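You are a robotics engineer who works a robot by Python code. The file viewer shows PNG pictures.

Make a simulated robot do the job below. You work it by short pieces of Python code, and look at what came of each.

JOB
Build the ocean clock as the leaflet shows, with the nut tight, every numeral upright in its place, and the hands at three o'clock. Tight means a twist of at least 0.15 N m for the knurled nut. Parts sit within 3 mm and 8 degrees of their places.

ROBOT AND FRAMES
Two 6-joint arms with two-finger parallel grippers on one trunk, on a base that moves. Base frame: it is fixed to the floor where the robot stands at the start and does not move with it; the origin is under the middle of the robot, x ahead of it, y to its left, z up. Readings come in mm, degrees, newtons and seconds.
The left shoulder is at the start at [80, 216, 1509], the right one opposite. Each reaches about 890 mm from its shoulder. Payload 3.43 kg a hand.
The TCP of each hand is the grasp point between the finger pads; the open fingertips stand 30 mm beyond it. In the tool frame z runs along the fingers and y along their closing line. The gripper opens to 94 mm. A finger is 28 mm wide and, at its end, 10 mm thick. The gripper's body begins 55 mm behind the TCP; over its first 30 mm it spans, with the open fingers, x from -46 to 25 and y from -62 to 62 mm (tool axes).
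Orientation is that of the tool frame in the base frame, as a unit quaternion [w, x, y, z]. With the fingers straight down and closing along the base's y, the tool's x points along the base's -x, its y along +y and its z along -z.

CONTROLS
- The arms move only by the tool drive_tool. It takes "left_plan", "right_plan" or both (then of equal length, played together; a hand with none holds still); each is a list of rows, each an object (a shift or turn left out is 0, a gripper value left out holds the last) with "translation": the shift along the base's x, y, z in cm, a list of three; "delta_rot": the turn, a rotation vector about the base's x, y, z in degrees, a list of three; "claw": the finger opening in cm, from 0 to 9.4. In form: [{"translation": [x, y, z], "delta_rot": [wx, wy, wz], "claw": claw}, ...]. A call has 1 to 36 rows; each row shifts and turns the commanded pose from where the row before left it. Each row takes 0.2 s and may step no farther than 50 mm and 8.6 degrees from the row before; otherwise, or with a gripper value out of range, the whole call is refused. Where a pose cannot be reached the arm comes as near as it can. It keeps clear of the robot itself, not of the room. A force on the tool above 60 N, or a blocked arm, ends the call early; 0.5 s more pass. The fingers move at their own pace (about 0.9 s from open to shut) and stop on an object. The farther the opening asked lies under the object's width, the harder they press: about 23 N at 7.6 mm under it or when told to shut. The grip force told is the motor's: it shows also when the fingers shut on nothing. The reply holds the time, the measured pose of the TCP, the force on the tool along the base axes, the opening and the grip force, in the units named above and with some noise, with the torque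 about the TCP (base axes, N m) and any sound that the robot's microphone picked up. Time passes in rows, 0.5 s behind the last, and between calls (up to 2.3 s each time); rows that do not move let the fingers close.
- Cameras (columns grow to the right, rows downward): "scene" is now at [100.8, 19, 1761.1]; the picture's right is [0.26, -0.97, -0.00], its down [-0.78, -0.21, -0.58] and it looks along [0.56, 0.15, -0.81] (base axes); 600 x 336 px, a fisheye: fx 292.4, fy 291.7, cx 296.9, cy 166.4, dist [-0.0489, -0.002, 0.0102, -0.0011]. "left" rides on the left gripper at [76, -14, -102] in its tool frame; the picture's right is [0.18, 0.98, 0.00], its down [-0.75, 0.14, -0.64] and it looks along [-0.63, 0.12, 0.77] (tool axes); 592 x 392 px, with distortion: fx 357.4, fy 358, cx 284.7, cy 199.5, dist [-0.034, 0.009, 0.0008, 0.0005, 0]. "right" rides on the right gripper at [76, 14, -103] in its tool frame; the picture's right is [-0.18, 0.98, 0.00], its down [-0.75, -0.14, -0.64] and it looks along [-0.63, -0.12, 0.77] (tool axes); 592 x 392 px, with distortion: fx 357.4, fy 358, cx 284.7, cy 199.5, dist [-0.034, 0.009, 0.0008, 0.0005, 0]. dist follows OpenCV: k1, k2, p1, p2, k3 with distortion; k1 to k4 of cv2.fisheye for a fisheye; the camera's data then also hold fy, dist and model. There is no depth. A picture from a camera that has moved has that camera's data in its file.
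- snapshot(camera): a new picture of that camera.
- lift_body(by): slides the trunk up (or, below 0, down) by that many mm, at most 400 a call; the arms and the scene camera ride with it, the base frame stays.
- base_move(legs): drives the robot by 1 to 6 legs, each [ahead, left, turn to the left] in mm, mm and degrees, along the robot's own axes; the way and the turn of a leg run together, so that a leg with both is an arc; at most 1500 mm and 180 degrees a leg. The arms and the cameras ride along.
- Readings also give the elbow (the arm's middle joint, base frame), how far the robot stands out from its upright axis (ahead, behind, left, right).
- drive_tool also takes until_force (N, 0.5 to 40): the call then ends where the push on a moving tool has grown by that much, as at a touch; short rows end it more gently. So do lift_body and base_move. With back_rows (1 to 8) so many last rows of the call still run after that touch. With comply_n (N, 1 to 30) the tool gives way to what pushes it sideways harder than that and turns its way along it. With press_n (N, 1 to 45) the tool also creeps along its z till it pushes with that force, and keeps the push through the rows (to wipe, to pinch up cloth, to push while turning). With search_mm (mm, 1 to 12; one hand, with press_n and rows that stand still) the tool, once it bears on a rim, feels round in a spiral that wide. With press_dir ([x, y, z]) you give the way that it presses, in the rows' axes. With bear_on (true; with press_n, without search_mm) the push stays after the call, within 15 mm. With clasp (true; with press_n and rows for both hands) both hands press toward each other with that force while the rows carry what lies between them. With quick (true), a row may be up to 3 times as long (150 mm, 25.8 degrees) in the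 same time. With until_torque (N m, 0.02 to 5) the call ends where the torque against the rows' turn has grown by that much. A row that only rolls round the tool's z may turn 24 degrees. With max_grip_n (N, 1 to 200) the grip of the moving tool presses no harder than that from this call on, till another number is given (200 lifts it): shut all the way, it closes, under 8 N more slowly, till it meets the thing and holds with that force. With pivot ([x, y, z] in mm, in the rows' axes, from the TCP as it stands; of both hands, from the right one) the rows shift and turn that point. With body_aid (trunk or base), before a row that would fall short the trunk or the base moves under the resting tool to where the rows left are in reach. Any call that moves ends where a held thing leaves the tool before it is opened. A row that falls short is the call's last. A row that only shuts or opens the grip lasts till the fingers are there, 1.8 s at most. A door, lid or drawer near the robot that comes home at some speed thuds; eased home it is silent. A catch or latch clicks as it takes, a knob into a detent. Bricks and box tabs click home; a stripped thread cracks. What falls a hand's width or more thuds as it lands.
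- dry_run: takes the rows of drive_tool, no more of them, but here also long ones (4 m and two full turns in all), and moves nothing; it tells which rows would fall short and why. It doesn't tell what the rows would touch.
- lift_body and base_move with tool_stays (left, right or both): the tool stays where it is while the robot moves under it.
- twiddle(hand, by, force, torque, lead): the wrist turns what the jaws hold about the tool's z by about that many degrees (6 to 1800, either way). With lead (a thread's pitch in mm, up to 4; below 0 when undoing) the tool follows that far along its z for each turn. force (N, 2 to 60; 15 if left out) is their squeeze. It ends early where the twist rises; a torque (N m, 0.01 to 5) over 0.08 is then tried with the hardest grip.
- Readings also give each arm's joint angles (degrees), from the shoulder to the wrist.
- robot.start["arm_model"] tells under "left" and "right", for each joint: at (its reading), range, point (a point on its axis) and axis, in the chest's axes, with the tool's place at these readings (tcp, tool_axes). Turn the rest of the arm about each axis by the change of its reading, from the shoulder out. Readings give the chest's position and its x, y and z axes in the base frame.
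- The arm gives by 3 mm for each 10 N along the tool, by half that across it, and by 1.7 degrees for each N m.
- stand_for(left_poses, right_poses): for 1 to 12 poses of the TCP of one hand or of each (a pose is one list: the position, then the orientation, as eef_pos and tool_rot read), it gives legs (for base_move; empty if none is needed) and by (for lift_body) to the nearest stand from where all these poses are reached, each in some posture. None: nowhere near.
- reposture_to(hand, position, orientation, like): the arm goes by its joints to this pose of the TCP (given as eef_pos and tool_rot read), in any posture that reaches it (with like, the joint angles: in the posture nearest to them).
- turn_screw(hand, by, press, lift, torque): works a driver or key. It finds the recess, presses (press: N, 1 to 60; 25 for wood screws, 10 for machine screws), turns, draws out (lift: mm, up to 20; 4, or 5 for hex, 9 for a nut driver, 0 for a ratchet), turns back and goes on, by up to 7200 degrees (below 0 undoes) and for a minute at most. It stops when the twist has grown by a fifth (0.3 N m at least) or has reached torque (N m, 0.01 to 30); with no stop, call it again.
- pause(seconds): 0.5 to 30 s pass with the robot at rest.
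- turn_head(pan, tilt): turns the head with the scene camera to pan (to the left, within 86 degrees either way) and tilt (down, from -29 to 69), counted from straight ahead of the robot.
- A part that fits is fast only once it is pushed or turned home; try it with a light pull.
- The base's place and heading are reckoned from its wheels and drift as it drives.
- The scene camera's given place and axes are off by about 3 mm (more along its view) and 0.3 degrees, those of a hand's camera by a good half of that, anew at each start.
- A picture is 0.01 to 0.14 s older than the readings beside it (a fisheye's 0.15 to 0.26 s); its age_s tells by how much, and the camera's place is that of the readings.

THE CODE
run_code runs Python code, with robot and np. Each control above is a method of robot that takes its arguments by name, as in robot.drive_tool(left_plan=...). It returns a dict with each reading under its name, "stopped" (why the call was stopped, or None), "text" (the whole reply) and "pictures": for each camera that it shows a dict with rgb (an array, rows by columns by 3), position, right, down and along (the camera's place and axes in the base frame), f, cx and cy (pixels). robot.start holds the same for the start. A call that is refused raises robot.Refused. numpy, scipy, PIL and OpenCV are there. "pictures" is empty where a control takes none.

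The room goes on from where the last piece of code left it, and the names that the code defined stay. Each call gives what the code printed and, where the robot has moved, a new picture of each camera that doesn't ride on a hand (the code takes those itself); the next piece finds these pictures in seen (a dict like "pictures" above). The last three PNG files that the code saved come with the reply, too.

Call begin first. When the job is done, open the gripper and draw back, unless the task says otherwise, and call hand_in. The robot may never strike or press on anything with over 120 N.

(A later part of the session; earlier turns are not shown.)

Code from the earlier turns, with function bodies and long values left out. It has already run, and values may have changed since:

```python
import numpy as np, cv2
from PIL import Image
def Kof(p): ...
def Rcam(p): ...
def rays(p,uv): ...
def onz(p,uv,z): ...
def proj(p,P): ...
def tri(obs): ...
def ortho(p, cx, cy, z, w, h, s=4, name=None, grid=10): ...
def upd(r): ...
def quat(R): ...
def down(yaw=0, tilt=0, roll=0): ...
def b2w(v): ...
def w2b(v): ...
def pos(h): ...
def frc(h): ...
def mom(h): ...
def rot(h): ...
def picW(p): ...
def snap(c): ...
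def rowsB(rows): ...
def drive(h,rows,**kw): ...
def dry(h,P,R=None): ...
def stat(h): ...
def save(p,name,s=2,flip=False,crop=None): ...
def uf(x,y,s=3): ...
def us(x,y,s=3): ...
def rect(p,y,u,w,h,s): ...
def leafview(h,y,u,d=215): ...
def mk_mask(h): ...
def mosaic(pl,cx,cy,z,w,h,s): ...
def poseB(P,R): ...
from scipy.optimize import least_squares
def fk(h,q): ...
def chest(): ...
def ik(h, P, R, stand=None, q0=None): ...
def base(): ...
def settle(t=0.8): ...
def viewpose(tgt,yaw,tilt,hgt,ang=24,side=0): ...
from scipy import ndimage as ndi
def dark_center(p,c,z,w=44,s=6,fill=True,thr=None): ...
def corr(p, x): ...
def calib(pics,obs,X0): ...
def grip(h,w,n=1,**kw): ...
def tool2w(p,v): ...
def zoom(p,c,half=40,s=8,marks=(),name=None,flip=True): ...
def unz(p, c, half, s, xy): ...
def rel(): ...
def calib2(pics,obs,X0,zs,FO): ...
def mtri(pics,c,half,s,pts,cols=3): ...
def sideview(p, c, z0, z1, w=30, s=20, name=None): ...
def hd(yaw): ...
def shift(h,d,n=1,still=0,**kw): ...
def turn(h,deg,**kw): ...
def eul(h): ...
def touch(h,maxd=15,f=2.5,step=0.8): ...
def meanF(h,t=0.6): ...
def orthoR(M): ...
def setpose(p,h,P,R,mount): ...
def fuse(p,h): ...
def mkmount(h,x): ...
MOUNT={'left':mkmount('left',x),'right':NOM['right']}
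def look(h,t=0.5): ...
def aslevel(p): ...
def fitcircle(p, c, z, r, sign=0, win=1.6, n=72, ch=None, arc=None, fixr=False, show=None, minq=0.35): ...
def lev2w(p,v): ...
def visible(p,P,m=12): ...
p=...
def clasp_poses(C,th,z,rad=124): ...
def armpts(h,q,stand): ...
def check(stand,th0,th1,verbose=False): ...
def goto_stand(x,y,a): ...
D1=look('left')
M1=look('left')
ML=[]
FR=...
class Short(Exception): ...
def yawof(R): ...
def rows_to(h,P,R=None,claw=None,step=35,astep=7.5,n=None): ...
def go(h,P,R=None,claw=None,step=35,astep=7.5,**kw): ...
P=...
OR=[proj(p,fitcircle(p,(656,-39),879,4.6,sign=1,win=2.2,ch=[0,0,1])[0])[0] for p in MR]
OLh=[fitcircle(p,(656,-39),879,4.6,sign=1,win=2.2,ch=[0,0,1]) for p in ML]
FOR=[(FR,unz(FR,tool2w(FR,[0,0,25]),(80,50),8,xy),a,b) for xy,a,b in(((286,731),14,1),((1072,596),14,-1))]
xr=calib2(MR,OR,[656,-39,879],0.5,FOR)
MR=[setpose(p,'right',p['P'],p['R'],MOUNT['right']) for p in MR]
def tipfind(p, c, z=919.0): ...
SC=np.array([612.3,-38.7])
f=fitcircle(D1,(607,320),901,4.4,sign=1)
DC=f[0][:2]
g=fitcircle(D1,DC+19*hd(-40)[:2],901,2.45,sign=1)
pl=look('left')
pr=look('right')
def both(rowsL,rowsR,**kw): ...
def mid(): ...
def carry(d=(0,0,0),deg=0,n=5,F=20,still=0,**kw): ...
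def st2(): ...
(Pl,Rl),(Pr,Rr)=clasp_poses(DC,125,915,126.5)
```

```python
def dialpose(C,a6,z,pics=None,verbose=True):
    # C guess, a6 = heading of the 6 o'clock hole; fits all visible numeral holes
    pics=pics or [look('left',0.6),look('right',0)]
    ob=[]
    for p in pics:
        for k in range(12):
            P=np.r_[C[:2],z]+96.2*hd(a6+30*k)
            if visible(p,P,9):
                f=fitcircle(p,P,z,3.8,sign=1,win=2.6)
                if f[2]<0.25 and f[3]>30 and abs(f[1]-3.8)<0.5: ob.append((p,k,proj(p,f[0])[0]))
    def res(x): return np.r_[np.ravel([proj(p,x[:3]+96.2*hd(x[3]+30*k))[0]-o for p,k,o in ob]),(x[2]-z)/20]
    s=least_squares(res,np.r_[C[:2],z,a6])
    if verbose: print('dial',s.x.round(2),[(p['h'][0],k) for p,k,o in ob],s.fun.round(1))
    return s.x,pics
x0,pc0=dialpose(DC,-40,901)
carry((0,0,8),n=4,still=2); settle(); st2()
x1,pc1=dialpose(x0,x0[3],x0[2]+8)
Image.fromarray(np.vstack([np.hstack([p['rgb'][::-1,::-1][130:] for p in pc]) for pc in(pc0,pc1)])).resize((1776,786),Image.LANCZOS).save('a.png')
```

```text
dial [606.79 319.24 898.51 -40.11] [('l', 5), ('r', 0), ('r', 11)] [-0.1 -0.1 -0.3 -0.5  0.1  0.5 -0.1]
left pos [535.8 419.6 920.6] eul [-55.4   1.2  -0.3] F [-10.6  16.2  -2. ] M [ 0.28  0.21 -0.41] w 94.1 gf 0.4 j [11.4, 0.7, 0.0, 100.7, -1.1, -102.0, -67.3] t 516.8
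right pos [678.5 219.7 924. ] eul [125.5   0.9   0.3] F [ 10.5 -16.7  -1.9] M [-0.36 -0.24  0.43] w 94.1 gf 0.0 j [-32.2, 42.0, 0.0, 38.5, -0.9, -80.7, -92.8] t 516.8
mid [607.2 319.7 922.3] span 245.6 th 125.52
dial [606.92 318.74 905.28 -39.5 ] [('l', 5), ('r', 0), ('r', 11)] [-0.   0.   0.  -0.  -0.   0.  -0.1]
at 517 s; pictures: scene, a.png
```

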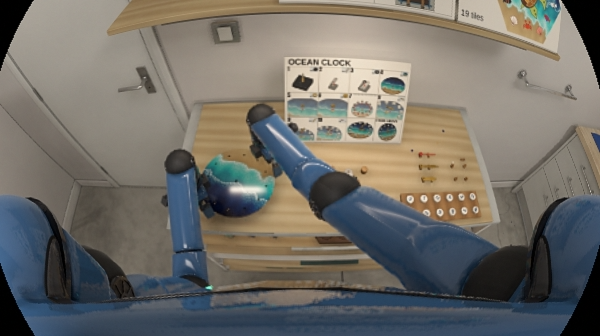

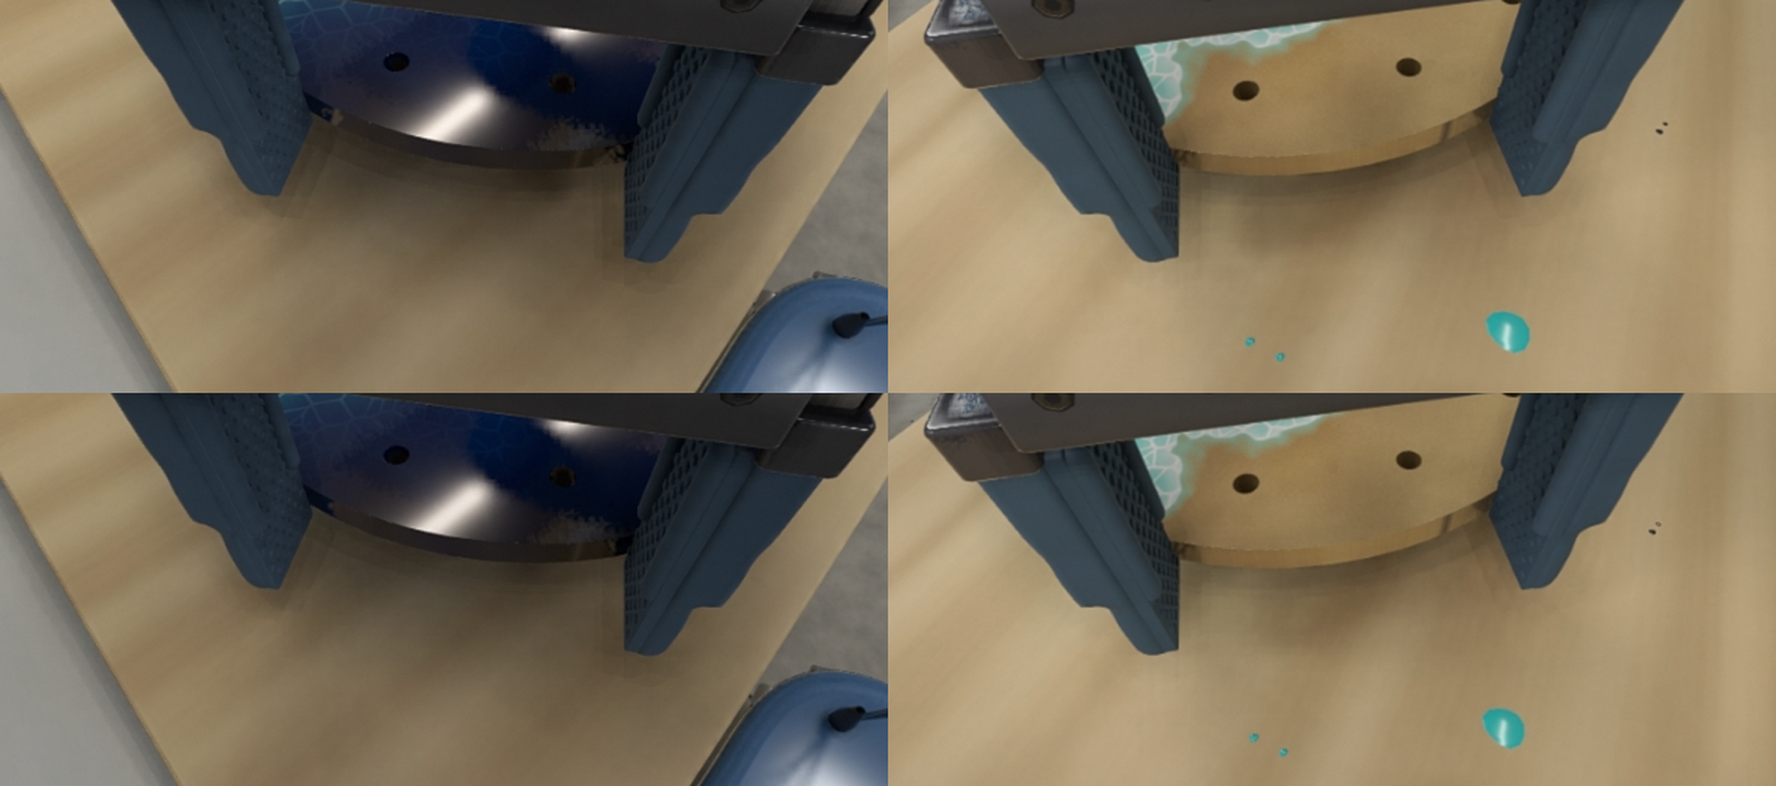

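```python
carry(deg=-36,n=14,still=1); st2()
carry(deg=-36,n=14,still=2); settle(); st2()
x2,pc2=dialpose(mid(),x1[3]-72,x1[2])
```

```text
left pos [606.6 441.4 921.7] eul [-91.5   1.1   0.1] F [-1.1 21.  -1.4] M [ 0.38 -0.   -0.5 ] w 94.1 gf 0.3 j [12.3, 11.6, 0.0, 87.4, -0.9, -98.6, -104.3] t 520.9
right pos [601.3 195.5 920.2] eul [89.3  1.2  0.7] F [  1.5 -20.1  -1.3] M [-0.37  0.02  0.19] w 94.1 gf 0.0 j [-34.4, 24.6, 0.0, 68.2, -0.5, -93.9, -54.6] t 520.9
mid [604.  318.4 921. ] span 246.0 th 88.76
left pos [673.4 417.7 922.6] eul [-127.5    1.2    0.3] F [10.5 16.8 -2.4] M [ 0.33 -0.31 -0.55] w 94.1 gf 0.5 j [8.1, 21.7, 0.0, 73.2, -0.5, -93.7, -136.1] t 525.2
right pos [524.5 223.6 919.5] eul [53.1  1.7  0.3] F [-10.9 -16.1  -0.9] M [-0.24  0.27  0.16] w 94.1 gf 0.4 j [-42.4, 17.2, 0.0, 79.2, 0.1, -98.0, -10.4] t 525.2
mid [598.9 320.7 921. ] span 244.7 th 52.5
dial [ 598.14  319.28  905.43 -112.06] [('l', 5), ('l', 6), ('r', 0), ('r', 11)] [-1.6  0.1  0.6  0.  -0.2 -3.9 -0.6  4.3  0. ]
at 526 s; pictures: scene
```

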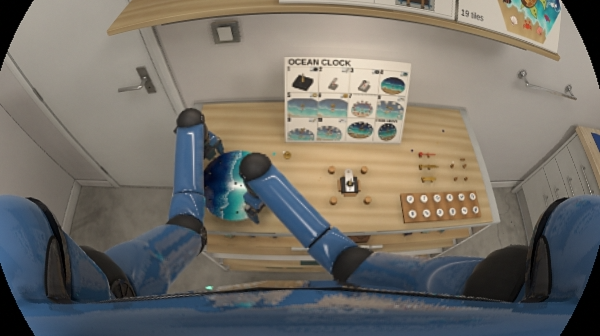

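```python
carry((8,0,0),n=4)
for i in range(6):
    carry((0,0,-2),n=1,still=3); fl,fr=frc('left')[2],frc('right')[2]; print(pos('left')[2],pos('right')[2],fl,fr)
    if fl+fr>0.5: break
st2()
Image.fromarray(np.hstack([look(h)['rgb'][::-1,::-1][130:] for h in('left','right')])).resize((1776,393),Image.LANCZOS).save('a.png')
```

```text
921.2 919.2 -1.4 -1.9
919.5 915.9 -2.5 -1.5
918.5 915.4 -1.5 1.1
916.8 915.7 1.1 6.0
left pos [683.3 418.8 916.8] eul [-127.7    1.1    0.4] F [10.8 16.7  1.1] M [ 0.26 -0.27 -0.5 ] w 94.1 gf 0.6 j [8.0, 23.4, 0.0, 69.2, -0.5, -91.6, -136.0] t 531.0
right pos [533.7 222.2 915.7] eul [53.1  1.3  0.3] F [-11.1 -15.2   6. ] M [-0.23  0.21  0.15] w 94.1 gf 0.7 j [-41.6, 18.2, 0.0, 76.9, 0.1, -96.5, -11.1] t 531.0
mid [608.5 320.5 916.2] span 247.0 th 52.74
at 532 s; pictures: scene, a.png
```

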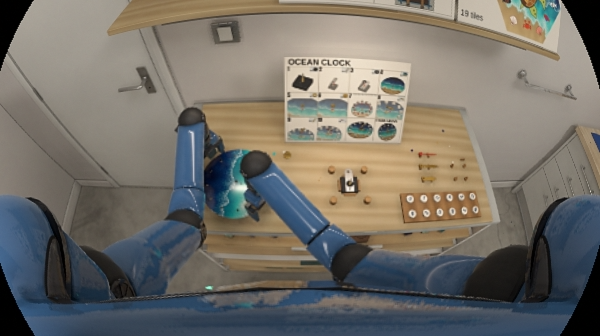

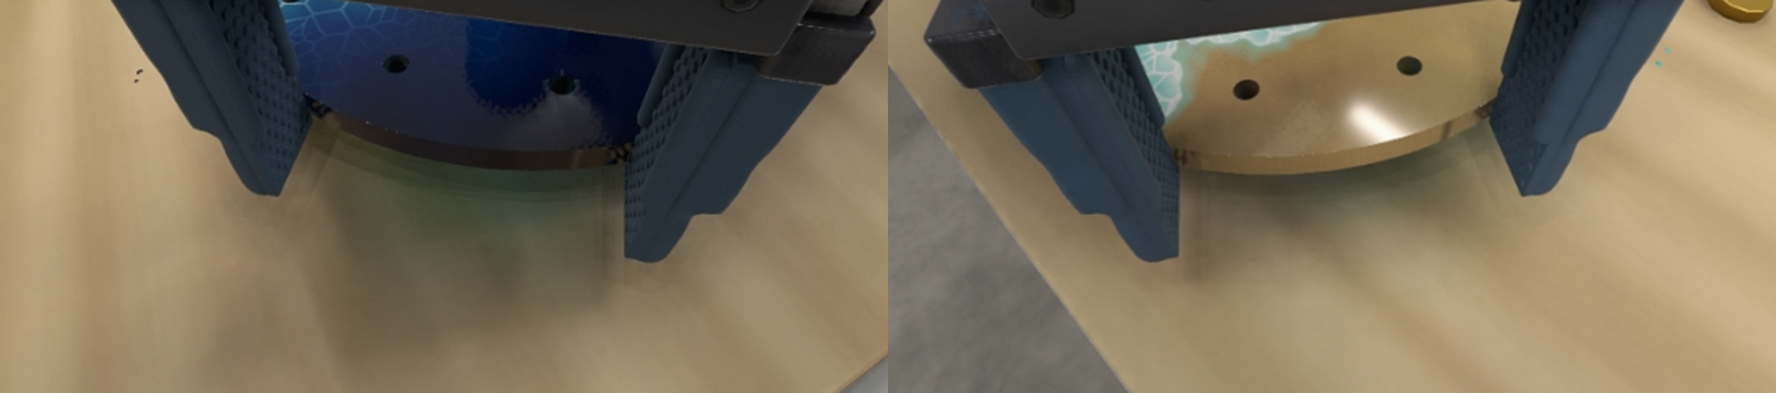

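```python
def spread(d=15):
    u=pos('left')-pos('right'); u[2]=0; u/=np.linalg.norm(u)
    both([{'translation':u*d/60}]*6,[{'translation':-u*d/60}]*6)
spread(15); settle(); st2()
both([{'translation':[0,0,2]}]*3,[{'translation':[0,0,2]}]*3)
go('right',[560,90,985],down(80))
go('left',[625,330,990],down(-120))
D2=look('left')
f=fitcircle(D2,(607.5,319.5),901,4.4,sign=1,win=3); DC=f[0][:2]; g=fitcircle(D2,DC+19*hd(-112)[:2],901,2.45,sign=1); print(f,g,np.degrees(np.arctan2(*(g[0]-f[0])[[1,0]])))
x3,_=dialpose(DC,-112,901,[D2])
(Pl,Rl),(Pr,Rr)=clasp_poses(DC,125,965,134)
go('left',Pl,Rl); go('right',Pr+[0,0,10],Rr)
go('left',Pl-[0,0,49.5],Rl,step=10,until_force=4); go('right',Pr-[0,0,49.5],Rr,step=10,until_force=4)
settle(); st2()
```

```text
left pos [687.6 424.6 915.2] eul [-1.27e+02 -2.00e-01  1.00e-01] F [0.1 0.2 0.5] M [-0.01  0.01  0.01] w 94.0 gf 0.1 j [8.9, 25.2, 0.0, 66.0, 0.2, -91.3, -136.1] t 534.6
right pos [528.7 215.7 916.7] eul [53.1 -0.2  0.3] F [0.2 1.  0.3] M [-0.03  0.04  0.  ] w 94.1 gf 0.1 j [-41.5, 15.9, 0.0, 80.2, 0.3, -96.0, -11.3] t 534.6
mid [608.2 320.2 916. ] span 262.5 th 52.74
(array([607.21040508, 321.46480712, 901.        ]), np.float64(4.370137346935884), 0.04558822362871551, 72) (array([600.21687667, 303.9960928 , 901.        ]), np.float64(2.41818282282628), 0.04165569102943856, 72) -111.81849316354972
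dial [ 607.25  321.53  900.94 -111.91] [('l', 0), ('l', 1), ('l', 3), ('l', 4), ('l', 8), ('l', 9), ('l', 11)] [ 0.1  0.4 -0.   0.2 -0.1  0.  -0.2 -0.2  0.1 -0.1  0.2 -0.1 -0.   0.1
 -0. ]
left pos [531.9 430.3 915.3] eul [-55.   -0.2   0.1] F [ 0.1 -0.7 -0.3] M [-0.02  0.05  0.02] w 94.0 gf 0.1 j [13.9, -0.3, 0.0, 100.6, 0.3, -100.3, -69.2] t 549.5
right pos [686.2 210.9 915.1] eul [125.1  -0.    0.3] F [0.5 0.2 0.3] M [ 0.01 -0.02  0.  ] w 94.1 gf 0.2 j [-30.7, 43.9, 0.0, 33.2, -0.1, -77.3, -94.0] t 549.5
mid [609.  320.6 915.2] span 268.2 th 125.12
at 550 s; pictures: scene
```

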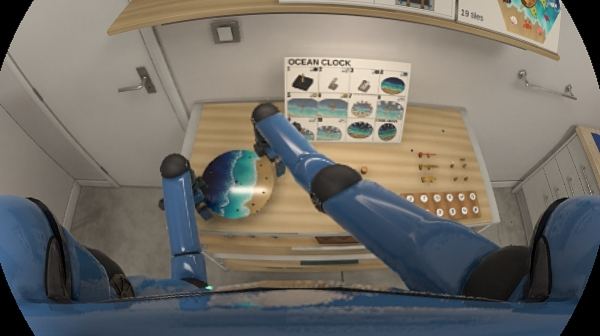

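```python
(Pl,Rl),(Pr,Rr)=clasp_poses(DC,125,915.5,126.5)
go('left',Pl,Rl,step=3,until_force=3); go('right',Pr,Rr,step=3,until_force=3)
carry(n=8); settle(); st2()
x4,pc4=dialpose(DC,-111.9,901)
carry((0,0,10),n=4,still=1)
carry((4,0,0),deg=-34,n=14,still=1)
carry((4,0,0),deg=-33.5,n=14,still=2); settle(); st2()
x5,pc5=dialpose(mid(),-180,909)
```

```text
left pos [536.1 422.  915.9] eul [-54.8   0.8  -0.4] F [-9.1 18.6  2.8] M [0.23 0.11 0.  ] w 94.1 gf 0.8 j [11.9, 0.6, 0.0, 99.6, -0.7, -100.9, -67.0] t 554.0
right pos [677.5 219.9 916.3] eul [125.    1.   -0.5] F [  9.5 -15.6   0.2] M [-0.25 -0.16  0.31] w 94.1 gf 0.1 j [-32.3, 42.1, 0.0, 36.7, -1.0, -78.3, -92.2] t 554.0
mid [606.8 321.  916.1] span 246.6 th 124.98
dial [ 607.6   320.96  898.7  -112.6 ] [('l', 7), ('l', 8), ('r', 1), ('r', 2)] [-1.   0.   0.6  0.1 -0.5  0.5  0.3 -0.2 -0.1]
left pos [673.5 425.6 926.3] eul [-122.3    1.4   -0.3] F [11.2 17.8 -2.1] M [ 0.32 -0.27 -0.1 ] w 94.1 gf 0.3 j [8.6, 22.1, 0.0, 73.1, -1.1, -94.3, -131.4] t 563.4
right pos [541.  217.8 921.5] eul [57.3  1.6 -0.2] F [-11.8 -17.2  -2.1] M [-0.28  0.21  0.14] w 94.1 gf 0.1 j [-40.9, 18.5, 0.0, 77.4, -0.7, -97.4, -16.1] t 563.4
mid [607.2 321.7 923.9] span 246.5 th 57.48
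dial [ 607.24  321.23  909.9  -180.43] [('l', 7), ('l', 8), ('r', 2)] [-0.5  0.3  0.4 -0.3 -0.1  0.1  0. ]
at 564 s; pictures: scene
```

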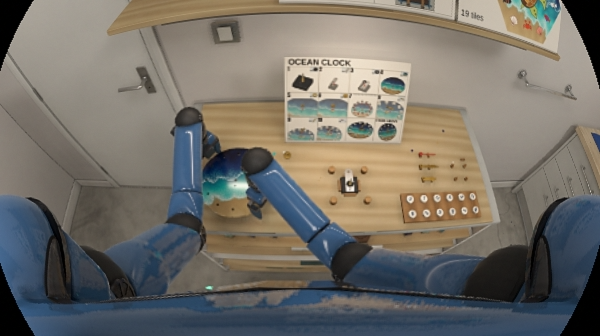

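```python
def level(tol=0.9):
    dz=pos('left')[2]-pos('right')[2]
    if abs(dz)>tol:
        pv=mid()-pos('right'); pv[2]=-19
        both([{'translation':[0,0,-dz/40]}]*2+[{}],[{'translation':[0,0,dz/40]}]*2+[{}],clasp=True,press_n=20,pivot=pv)
level(); st2()
carry((0,0,958-mid()[2]),n=8); 
d=np.r_[SC-mid()[:2],0]
carry(d/2,n=14); st2()
d=np.r_[SC-mid()[:2],0]
carry(d,n=16,still=2); settle(); st2()
x6,pc6=dialpose(mid(),-180,mid()[2]-15)
S6=snap('scene'); zoom(S6,x6[:3],(70,50),8,[[*SC,x6[2]]],name='a.png',flip=False);
```

```text
left pos [674.5 423.8 923.6] eul [-122.4    1.2   -0.2] F [10.4 18.3 -2.1] M [ 0.26 -0.23 -0.12] w 94.1 gf 0.0 j [8.7, 22.2, 0.0, 72.3, -1.0, -93.9, -131.4] t 564.9
right pos [542.  218.  923.4] eul [57.3  1.6 -0.2] F [-11.2 -17.8  -2.8] M [-0.29  0.21  0.1 ] w 94.1 gf 0.2 j [-40.9, 18.6, 0.0, 77.8, -0.7, -97.7, -16.1] t 564.9
mid [608.3 320.9 923.5] span 244.7 th 57.24
left pos [676.8 244.4 957.9] eul [-122.1    0.4   -0.4] F [ 4.4  4.4 -1.1] M [ 0.11 -0.01  0.  ] w 94.1 gf 0.4 j [-12.0, 24.0, 0.0, 75.4, -0.5, -99.8, -110.7] t 570.2
right pos [543.8  36.8 960.7] eul [57.4  0.5 -0.3] F [-4.1 -4.6 -1.8] M [-0.17  0.07  0.17] w 94.1 gf 0.0 j [-19.3, 4.0, 0.0, 103.9, -0.6, -108.1, -37.9] t 570.2
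mid [610.3 140.6 959.3] span 246.6 th 57.34
left pos [678.2  67.4 955.8] eul [-122.1    0.8   -0.6] F [ 9.6 15.8 -1. ] M [ 0.32 -0.07 -0.06] w 94.1 gf 0.0 j [-30.1, 37.0, 0.0, 53.5, -0.9, -91.1, -92.4] t 575.2
right pos [ 545.8 -140.8  960.1] eul [57.4  1.2 -0.4] F [-11.  -15.5  -0.8] M [-0.37  0.11  0.28] w 94.1 gf 0.0 j [8.1, 1.6, 0.0, 106.6, -1.3, -108.3, -65.6] t 575.2
mid [612.  -36.7 958. ] span 246.8 th 57.54
dial [ 613.48  -36.5   940.63 -179.77] [('l', 7), ('l', 8), ('r', 1), ('r', 2), ('r', 3)] [ 0.2  0.5 -0.1  0.1 -1.1 -0.3  0.3 -0.   1.1  0.3 -0.1]
at 576 s; pictures: scene, a.png
```

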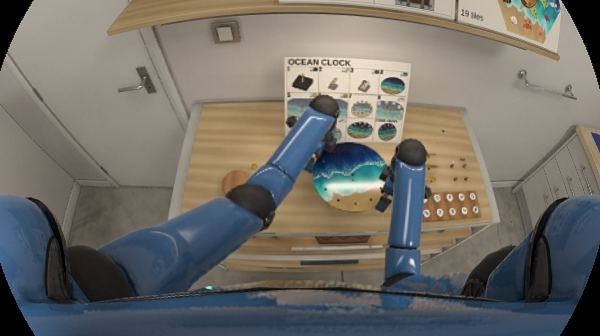

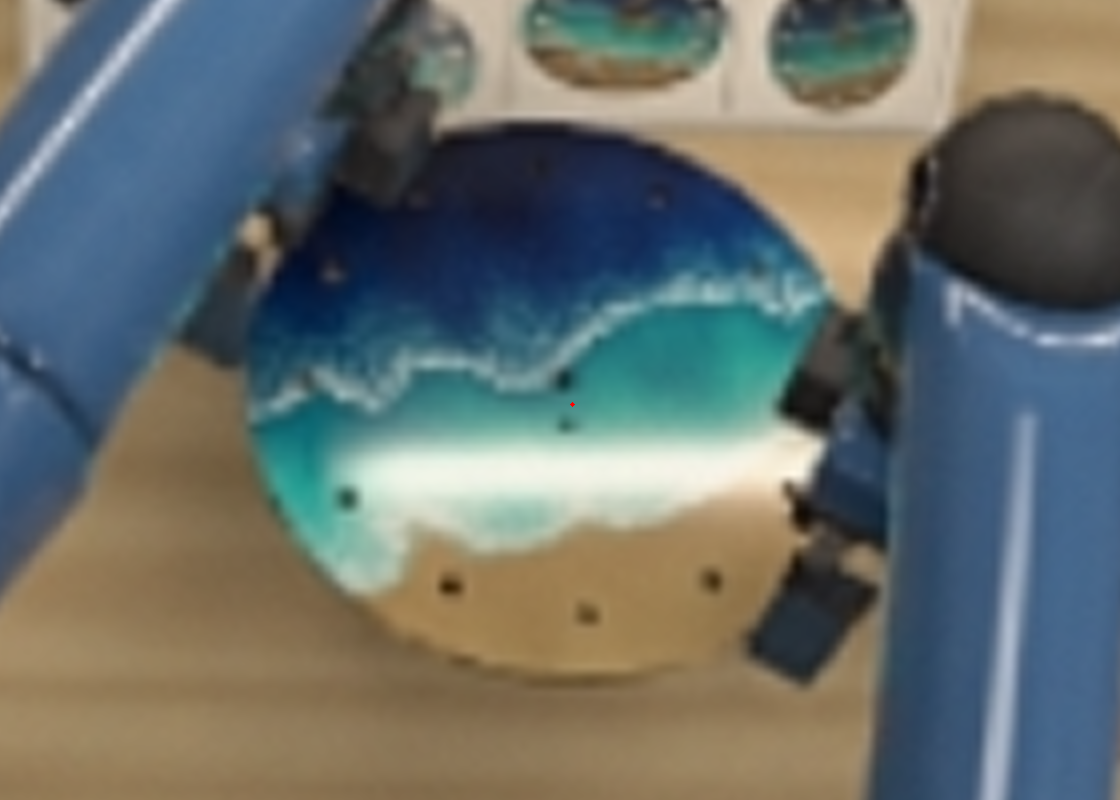

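```python
level()
carry(np.r_[SC-x6[:2],-11],n=6,still=2); settle(); st2()
x7,pc7=dialpose(SC,-180,mid()[2]-16)
```

```text
left pos [677.9  65.1 946.5] eul [-122.1    0.9   -0.6] F [11.7 17.2 -0.8] M [ 0.3  -0.13 -0.13] w 94.1 gf 0.6 j [-30.4, 37.3, 0.0, 51.3, -1.1, -89.2, -92.2] t 579.5
right pos [ 547.1 -142.5  948.1] eul [57.3  0.9 -0.4] F [-10.3 -17.2  -1.9] M [-0.35  0.12  0.17] w 94.1 gf 0.0 j [8.4, 1.1, 0.0, 104.9, -1.2, -106.1, -65.7] t 579.5
mid [612.5 -38.7 947.3] span 245.4 th 57.79
dial [ 612.45  -39.04  931.18 -179.88] [('l', 7), ('l', 8), ('r', 1), ('r', 2), ('r', 3)] [-0.2  0.3  0.2 -0.3  0.  -0.4  0.1  0.  -0.1  0.4 -0. ]
at 580 s; pictures: scene
```

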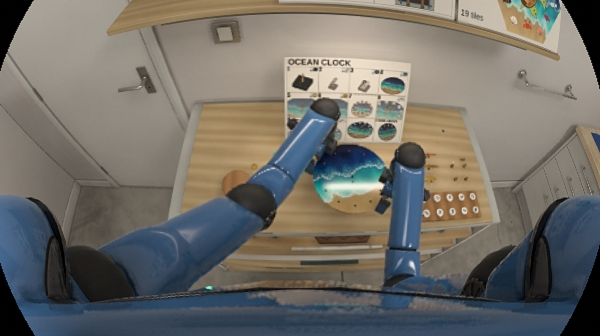

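```python
def Fsum(): return frc('left')+frc('right')
def stepdown(dz,nsteps,lim=-0.5):
    for i in range(nsteps):
        carry((0,0,-dz),n=1,still=3); F=Fsum(); print(mid().round(1),'dz',round(pos('left')[2]-pos('right')[2],1),F.round(1))
        if F[2]>lim: return True
    return False
hit=stepdown(3,7)
x8,pc8=dialpose(SC,-180,mid()[2]-16)
S6=snap('scene'); zoom(S6,x8[:3],(40,30),12,name='a.png',flip=False);
```

```text
[611.6 -38.5 943.8] dz -0.8 [ 2.4 -0.2 -2.9]
[612.2 -38.8 941.2] dz -0.3 [ 0.9  0.5 -2.4]
[612.2 -38.8 938.1] dz -0.4 [-0.9  0.8 -3.3]
[611.7 -38.3 934.6] dz -0.5 [ 0.2 -0.6 -3.2]
[612.1 -38.5 932.2] dz -1.6 [ 0.2  1.1 -3.1]
[611.6 -39.3 929.6] dz 1.7 [-0.5  0.1 -3.2]
[612.4 -38.  926.2] dz -1.5 [-0.6  0.6 -3.1]
dial [ 612.69  -38.74  908.41 -180.32] [('l', 7), ('l', 8), ('r', 1), ('r', 2), ('r', 3)] [-0.9  0.3  0.5 -0.1 -0.7  0.4  0.3  0.2  0.2 -0.2 -0.1]
at 588 s; pictures: scene, a.png
```

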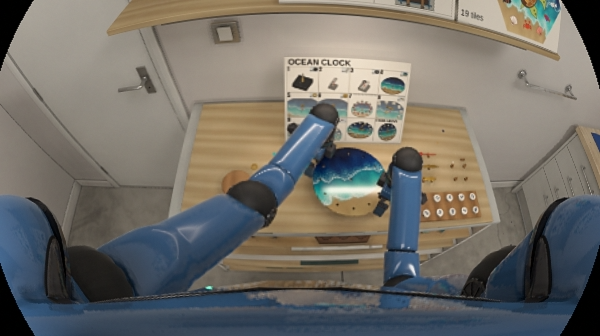

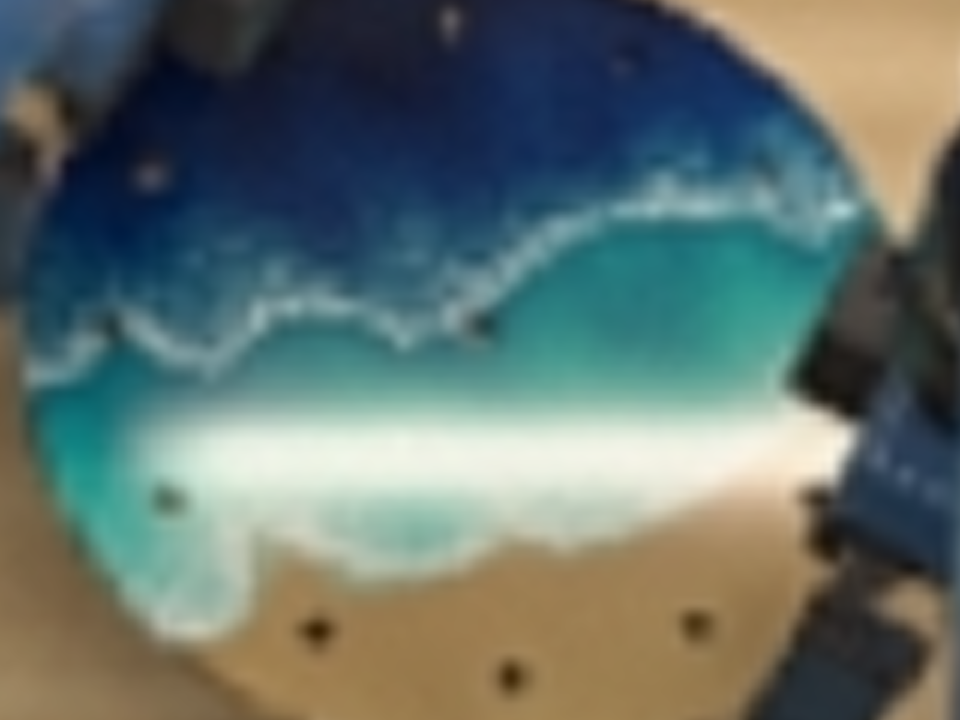

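```python
hit=stepdown(1.6,16,0.0)
```

```text
[611.8 -37.9 924.7] dz 0.0 [ 0.4  0.4 -3.7]
[611.7 -38.8 921.9] dz 0.4 [-0.3 -0.8 -3.2]
[612.3 -38.5 921. ] dz 0.3 [-0.6  0.1 -3.3]
[611.1 -39.4 920.6] dz 0.5 [ 1.  -1.5 -3.3]
[611.7 -38.3 918.6] dz -1.7 [ 0.3 -0.3 -3. ]
[611.6 -38.7 916.9] dz -1.6 [-0.4  0.1 -3.1]
[610.9 -38.4 915.4] dz -0.5 [ 0.2  0.2 -2.9]
[611.5 -38.8 913.2] dz 1.3 [ 1.5  0.  -4.3]
[611.2 -38.6 912. ] dz -0.2 [ 0.5 -0.5 -3.6]
[611.3 -38.1 910.4] dz -0.8 [ 0.4 -0.3 -3.4]
[611.4 -37.8 908.6] dz -0.9 [-1.  -0.1 -3. ]
[611.7 -39.  907.8] dz 0.5 [-1.   0.3 -2.3]
[612.1 -38.8 907.6] dz 1.1 [-1.1 -0.6  1.8]
at 602 s; pictures: scene
```

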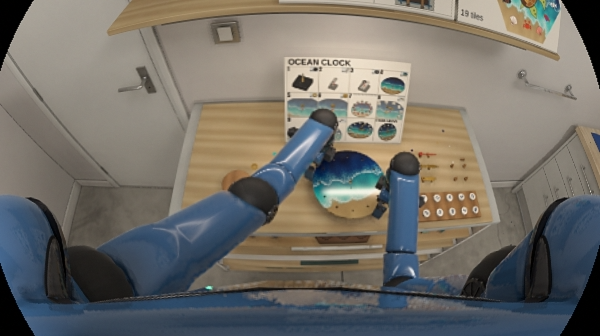

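```python
hit=stepdown(1.0,3,8.0); st2()
carry((0,0,2),n=1,still=3); print(Fsum())
spread(15); settle(); st2()
both([{'translation':[0,0,2]}]*4,[{'translation':[0,0,2]}]*4)
go('right',[540,-260,990],down(30))
go('left',[640,-20,975],down(-110)); 
DV2=[]
for yaw,z,dx in[(-110,965,-5),(-40,965,-5),(30,965,-5),(100,965,-5),(0,950,-25)]:
    go('left',np.r_[SC,z]+dx*hd(yaw),down(yaw)); DV2.append(look('left'))
Image.fromarray(np.hstack([zoom(p,[*SC,895]-6*hd(0),(40,60),4) for p in DV2])).save('a.png')
x9,_=dialpose(SC,-180,891,DV2)
```

```text
[612.1 -38.8 907.6] dz 1.1 [-2.2 -0.2  7. ]
[612.2 -38.7 907.6] dz 1.2 [-1.8 -0.4  9.7]
left pos [678.4  65.6 908.2] eul [-1.223e+02  1.000e+00 -1.000e-01] F [ 8.9 17.   3.3] M [ 0.18 -0.26 -0.08] w 94.1 gf 0.4 j [-30.3, 39.9, 0.0, 39.1, -0.9, -79.2, -92.1] t 603.6
right pos [ 546. -143.  907.] eul [57.3  1.  -0.8] F [-10.7 -17.4   6.4] M [-0.32  0.02  0.16] w 94.1 gf 0.1 j [8.5, 0.4, 0.0, 98.3, -1.1, -98.4, -65.6] t 603.6
mid [612.2 -38.7 907.6] span 247.1 th 57.6
[-1.43010297 -0.06932174  1.7       ]
left pos [684.   72.  907.8] eul [-122.4   -0.    -0.5] F [-0.6 -0.3 -0.4] M [-0.01  0.03  0.02] w 94.0 gf 0.0 j [-29.1, 40.1, 0.0, 38.9, 0.0, -79.5, -93.5] t 607.2
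right pos [ 540.4 -151.2  907. ] eul [57.3  0.1 -0.5] F [ 0.4  0.6 -0.6] M [-0.01  0.   -0.03] w 94.1 gf 0.0 j [10.5, -0.3, 0.0, 99.2, -0.2, -98.5, -67.4] t 607.2
mid [612.2 -39.6 907.4] span 265.4 th 57.25
dial [ 612.15  -39.59  892.21 -179.96] [('l', 2), ('l', 3), ('l', 11), ('l', 4), ('l', 5), ('l', 6), ('l', 8), ('l', 6), ('l', 7), ('l', 8), ('l', 10), ('l', 11), ('l', 1), ('l', 6), ('l', 9), ('l', 10), ('l', 2), ('l', 10)] [ 0.1  0.4  0.1  0.5  0.9 -0.2  0.5  0.6  0.5  0.7  0.3  0.6 -0.2  0.5
  0.3 -0.   0.4  0.3  0.3  0.1 -0.   0.2 -0.2  0.5 -0.1 -0.6  0.8 -0.3
  0.4 -0.3  0.3 -0.4  0.5 -1.2  1.  -0.4  0.1]
at 625 s; pictures: scene, a.png
```

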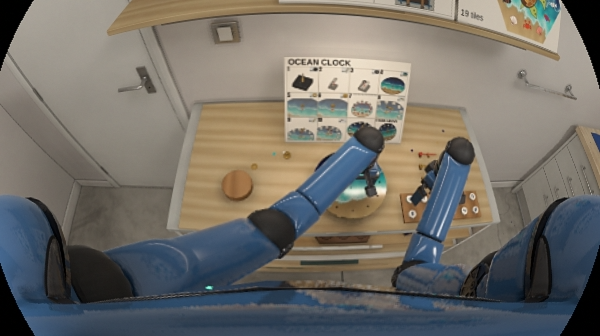

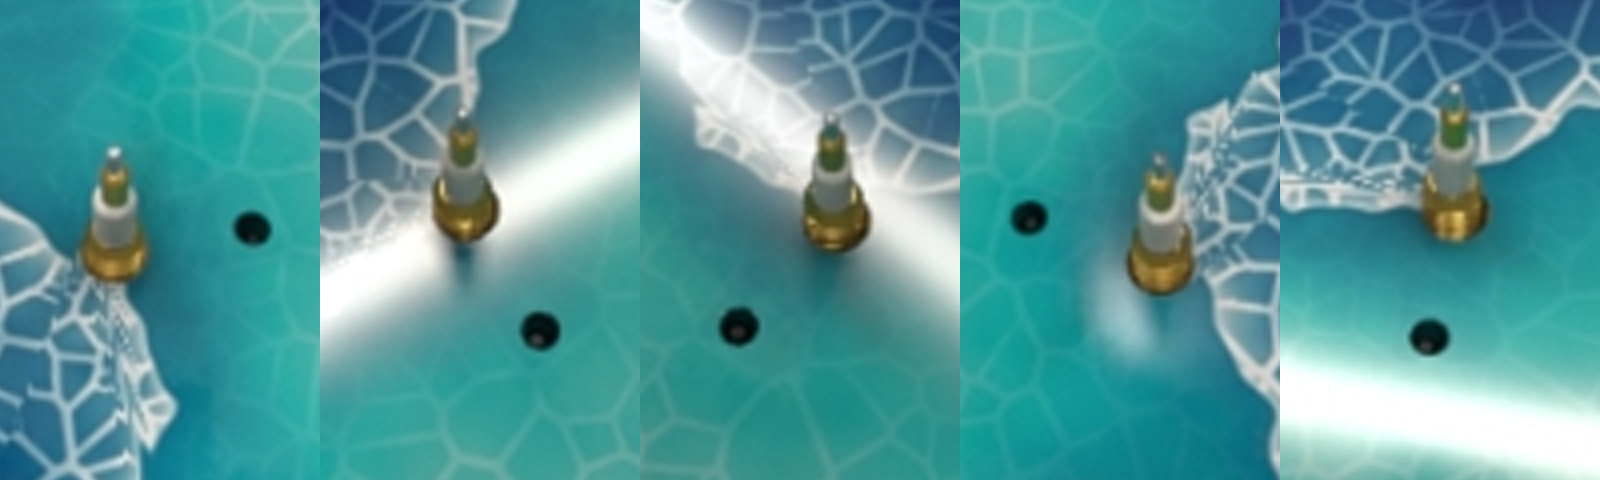

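```python
go('left',[640,120,985],down(0))
go('left',[672,282,925],down(0),claw=38)
Wv=look('left'); ortho(Wv,680,282,864.5,70,60,s=10,name='a.png')
go('right',[470,-130,990],down(20,30))
P=[452,-100,925];print(ik('right',P,down(22,50)))
go('right',[452,-100,960],down(22,50)); go('right',P,down(22,50),step=15,until_force=4)
p=look('right'); save(p,'b.png',3,flip=True); SV2=p
```

```text
! right hand out of reach, approached as far as the arm can: row 5 (row 5: the arm would meet the robot's body; short by 12.0 mm and 3.0 degrees)
Traceback (most recent call last):
  File "code77", line 5, in <module>
    go('right',[470,-130,990],down(20,30))
    ~~^^^^^^^^^^^^^^^^^^^^^^^^^^^^^^^^^^^^
  File "code63", line 32, in go
    if 'out of reach' in r['text']: raise Short('fell short')
                                    ^^^^^^^^^^^^^^^^^^^^^^^^^
Short: fell short
at 631 s; pictures: scene, a.png
```

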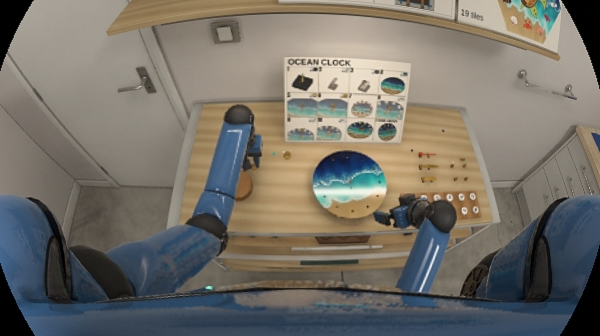

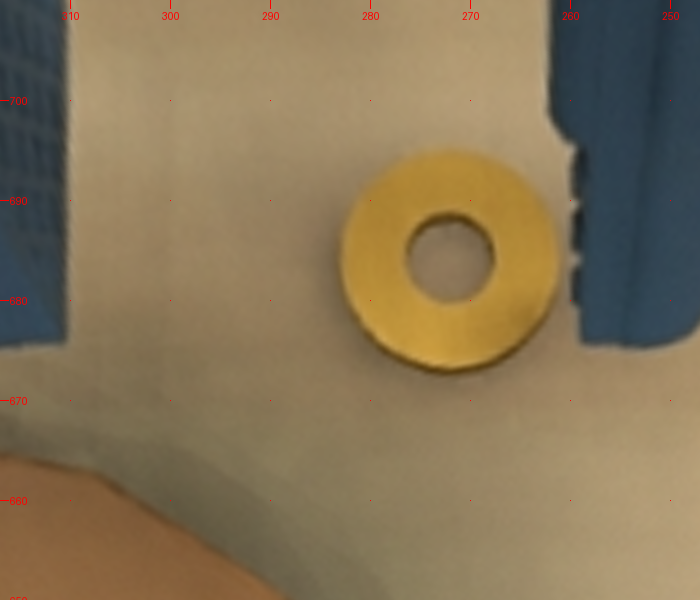

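```python
go('right',[560,-230,1000],down(50,30))
print(ik('right',[612,-225,950],down(90,45)))
go('right',[612,-225,985],down(90,45)); go('right',[612,-225,950],down(90,45),step=12,until_force=4)
p=look('right'); SV2=p
sideview(p,[612.2,-39.3-119],870,905,40,20,'a.png'); sideview(p,[612.2,-39.3],886,924,30,20,'b.png')
for ctr in[(667,-97),(667,13),(557,-97),(557,13)]:
    ob=[]
    for q in MR:
        if visible(q,[ctr[0],ctr[1]+3,882],22):
            f=fitcircle(q,(ctr[0],ctr[1]+3),882,11,win=3); 
            if f[2]<0.3: ob.append((q,proj(q,f[0])[0]))
    if len(ob)>1: print(ctr,tri(ob))
```

```text
(0.0, array([  34.,   26.,    0.,   60.,   39., -110., -118.]), array([ 351., -195., 1154.]))
(667, -97) (array([666.8938448 , -93.98373195, 880.0448633 ]), [0.66, 0.2, 0.51, 0.59, 0.4, 0.52])
(667, 13) (array([666.39614984,  14.70699657, 880.30286098]), [0.17, 0.72, 0.25, 0.34, 0.51, 0.5])
(557, -97) (array([557.73548436, -94.50438242, 879.7405982 ]), [0.56, 0.48, 0.19, 0.46])
at 636 s; pictures: scene, a.png, b.png
```

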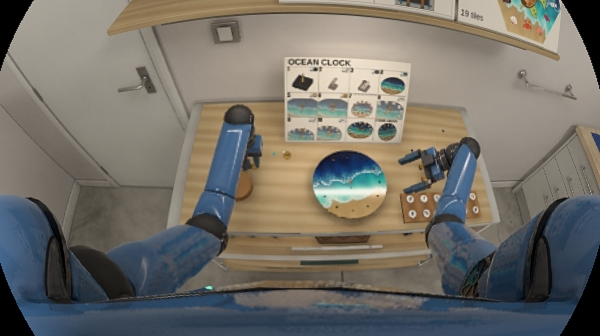

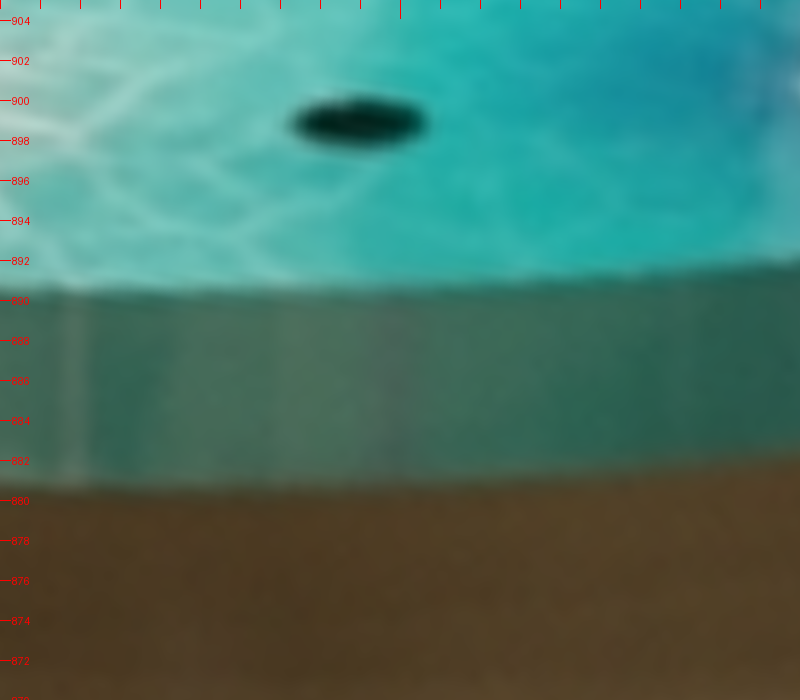

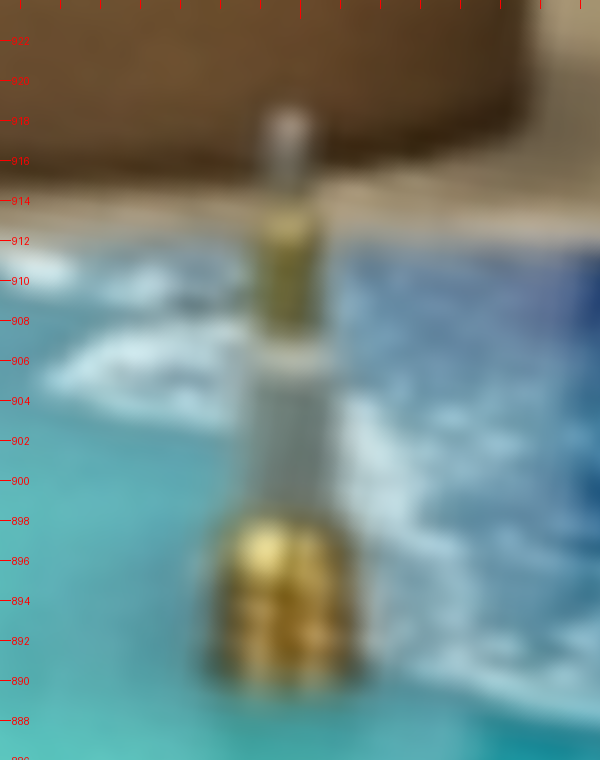

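```python
go('right',[600,-260,1000],down(60,30))
f=fitcircle(Wv,(684,272),865,10.9,win=2,ch=[0,0,1],arc=(-60,60)); g=fitcircle(Wv,(684,272),865,4.5,win=2,ch=[0,0,1],arc=(90,270)); print(f,g)
Wc=g[0]
go('left',[Wc[0],Wc[1],925],down(0),claw=34)
go('left',[Wc[0],Wc[1],903],down(0),step=8,until_force=3)
p=look('left'); g=fitcircle(p,Wc,865,4.5,win=2.5,ch=[0,0,1],arc=(90,270)); print(g,g[0]-p['P'])
shift('left',np.r_[(g[0]-p['P'])[:2],-4])
print(touch('left',10)); print(meanF('left').round(1)); stat('left')
grip('left',0,max_grip_n=12); settle(); stat('left')
shift('left',[0,0,12],n=3); 
p=look('left'); stat('left'); q=aslevel(p)
ZW=-28.0
hole=fitcircle(q,(0,0),ZW,4.5,win=2.5,arc=(90,270)); print(hole, fitcircle(q,(0,0),ZW,11,win=2.5,arc=(-60,60)))
ortho(q,0,0,ZW,60,50,s=12,name='a.png');
```

```text
(array([684.01235245, 271.89645279, 865.        ]), np.float64(10.716650115889008), 0.045909018430926984, 72) (array([683.92885039, 272.00629039, 865.        ]), np.float64(3.7439377204303756), 0.04321951434158855, 72)
(array([684.06701866, 273.5252869 , 865.        ]), np.float64(3.89005487836006), 0.04907030327912132, 72) [ -0.78984138   0.99785534 -37.29255817]
True
[-0.7 -0.1  1.2]
left pos [683.  272.8 891.9] eul [ 0.  -0.2  0.2] F [-0.7 -0.1  1.2] M [ 0.    0.03 -0.02] w 34.2 gf 0.1 j [-8.6, 24.7, 0.0, 62.7, -0.3, -87.3, 8.3] t 644.4
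left pos [683.1 272.5 891.9] eul [0.1 0.1 0.1] F [0.2 0.9 1. ] M [-0.02  0.01  0.03] w 19.9 gf 11.5 j [-8.6, 24.9, 0.0, 62.4, -0.2, -87.3, 8.3] t 646.3
left pos [684.2 272.7 904.6] eul [0.1 0.1 0.1] F [-0.7 -0.5  0.4] M [ 0.01 -0.   -0.03] w 19.9 gf 11.0 j [-8.6, 24.6, 0.0, 65.1, -0.2, -89.7, 8.3] t 647.8
(array([ -0.10846754,   0.05502333, -28.        ]), np.float64(4.450248219706664), 0.023201007277040553, 72) (array([ -0.3413134 ,  -0.22348933, -28.        ]), np.float64(11.211685907787386), 0.04116980919529212, 31)
at 648 s; pictures: scene, a.png
```

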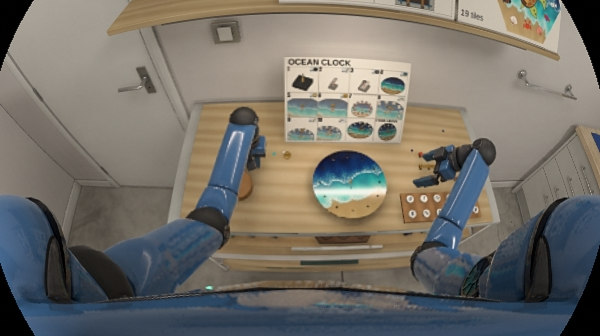

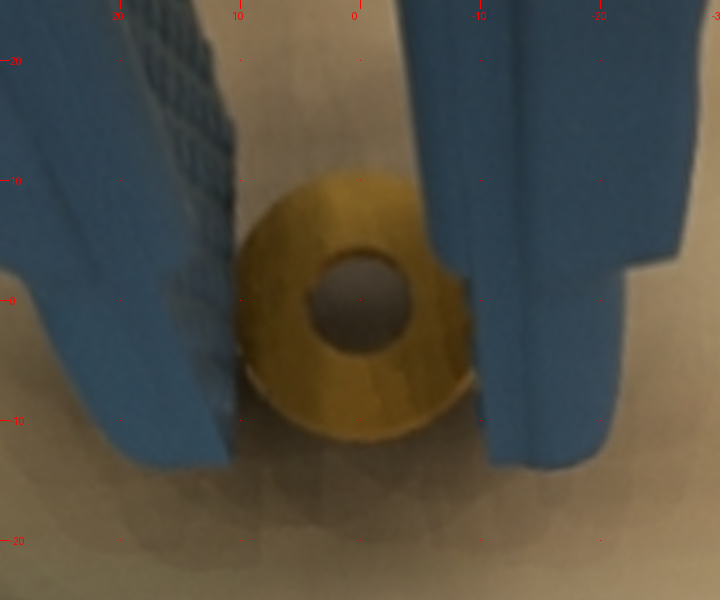

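```python
HO=hole[0]
pins=[fitcircle(p,(593.2,-39.5),892,2.45,sign=1)[0] for p in DV2]; print(np.round(pins,2))
go('left',[684,272,965],down(0),step=15)
go('left',[SC[0]-HO[0],SC[1]-HO[1],965],down(0),step=25)
go('left',[SC[0]-HO[0],SC[1]-HO[1],954],down(0),step=6)
def center_by_pin(h,HO,zd,tol=0.35,maxit=4,off=(19.0,0.3)):
    for i in range(maxit):
        p=look(h); f=fitcircle(p,(593.2,-39.5),zd,2.45,sign=1,win=2.5)
        e=f[0][:2]+off-lev2w(p,HO)[:2]; print('err',e.round(2),round(f[1],2),round(f[2],2),f[3],p['P'].round(1))
        if np.linalg.norm(e)<tol or i==maxit-1: break
        shift(h,np.r_[e,0])
    return p
p=center_by_pin('left',HO,892,0.6)
shift('left',[0,0,-22],n=11,until_force=2.5)
p=look('left'); stat('left'); hw=lev2w(p,HO); print(hw)
ZC=lev2w(p,[-6,0,-28]);zoom(p,ZC,(50,50),10,[[hw[0],hw[1],919],[hw[0],hw[1],907.7],[hw[0]-19,hw[1],892]],name='b.png');
```

```text
[[593.   -39.56 892.  ]
 [592.91 -39.84 892.  ]
 [593.53 -39.82 892.  ]
 [593.35 -39.05 892.  ]
 [593.72 -39.84 892.  ]]
err [0.34 0.13] 2.47 0.04 72 [613.2 -39.1 954.8]
left pos [611.5 -39.3 934.3] eul [ 0.  -0.1 -0.1] F [-0.4 -0.1  0.3] M [-0.01  0.    0.03] w 19.9 gf 10.9 j [-42.3, 39.6, 0.0, 44.9, 0.0, -84.3, 42.0] t 656.6
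[612.68333127 -39.61952999 906.10729   ]
at 657 s; pictures: scene, b.png
```

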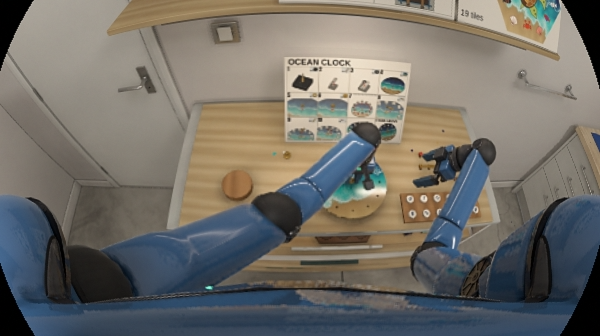

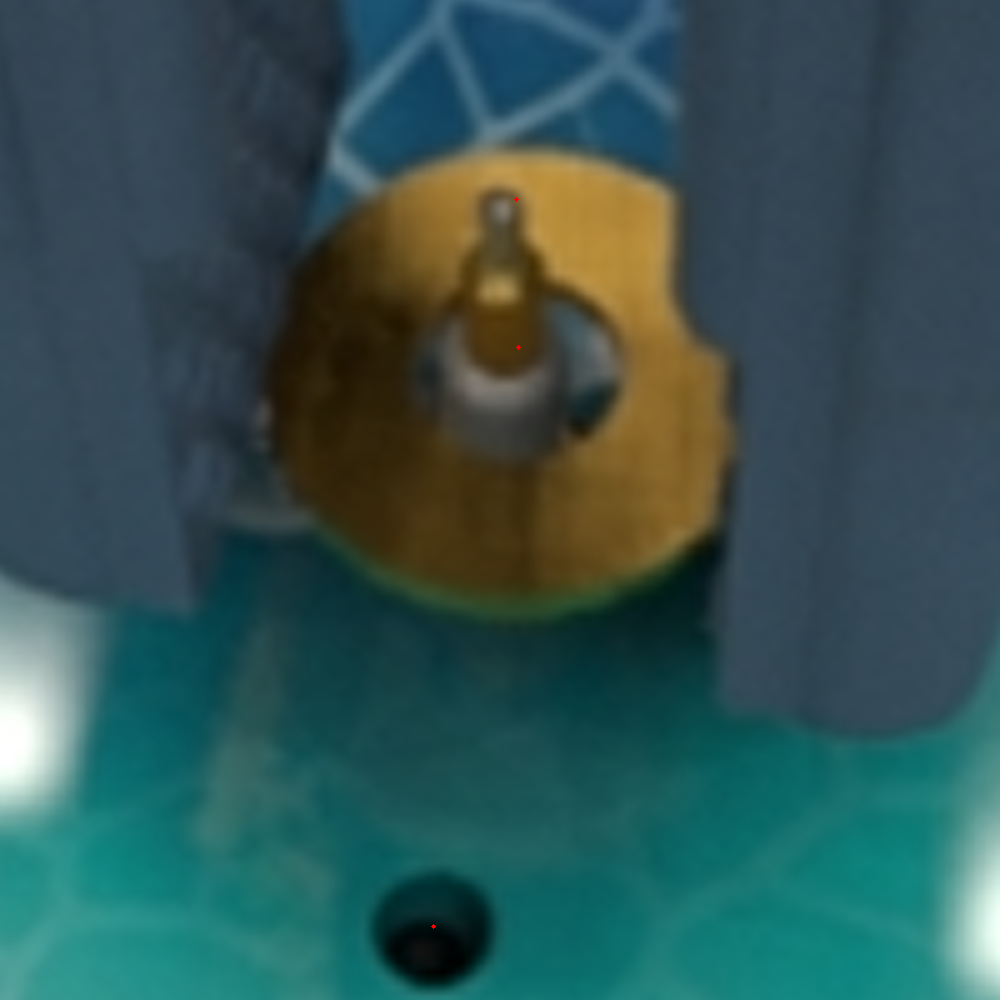

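```python
shift('left',[-0.3,0.6,-1.5])
print(touch('left',16,2.5,0.8)); print(meanF('left').round(1))
p=look('left'); stat('left'); print(p['P'])
zoom(p,lev2w(p,[-6,0,-22]),(60,60),8,name='b.png');
```

```text
True
[-0.4  0.4  0.6]
left pos [611.9 -40.5 920.8] eul [ 0.   0.  -0.1] F [-0.5  0.6  0.6] M [ 0.06  0.02 -0.01] w 19.9 gf 11.0 j [-42.4, 40.3, 0.0, 41.3, 0.0, -81.5, 42.1] t 661.7
[612.22035979 -40.29982276 921.32074061]
at 662 s; pictures: scene, b.png
```

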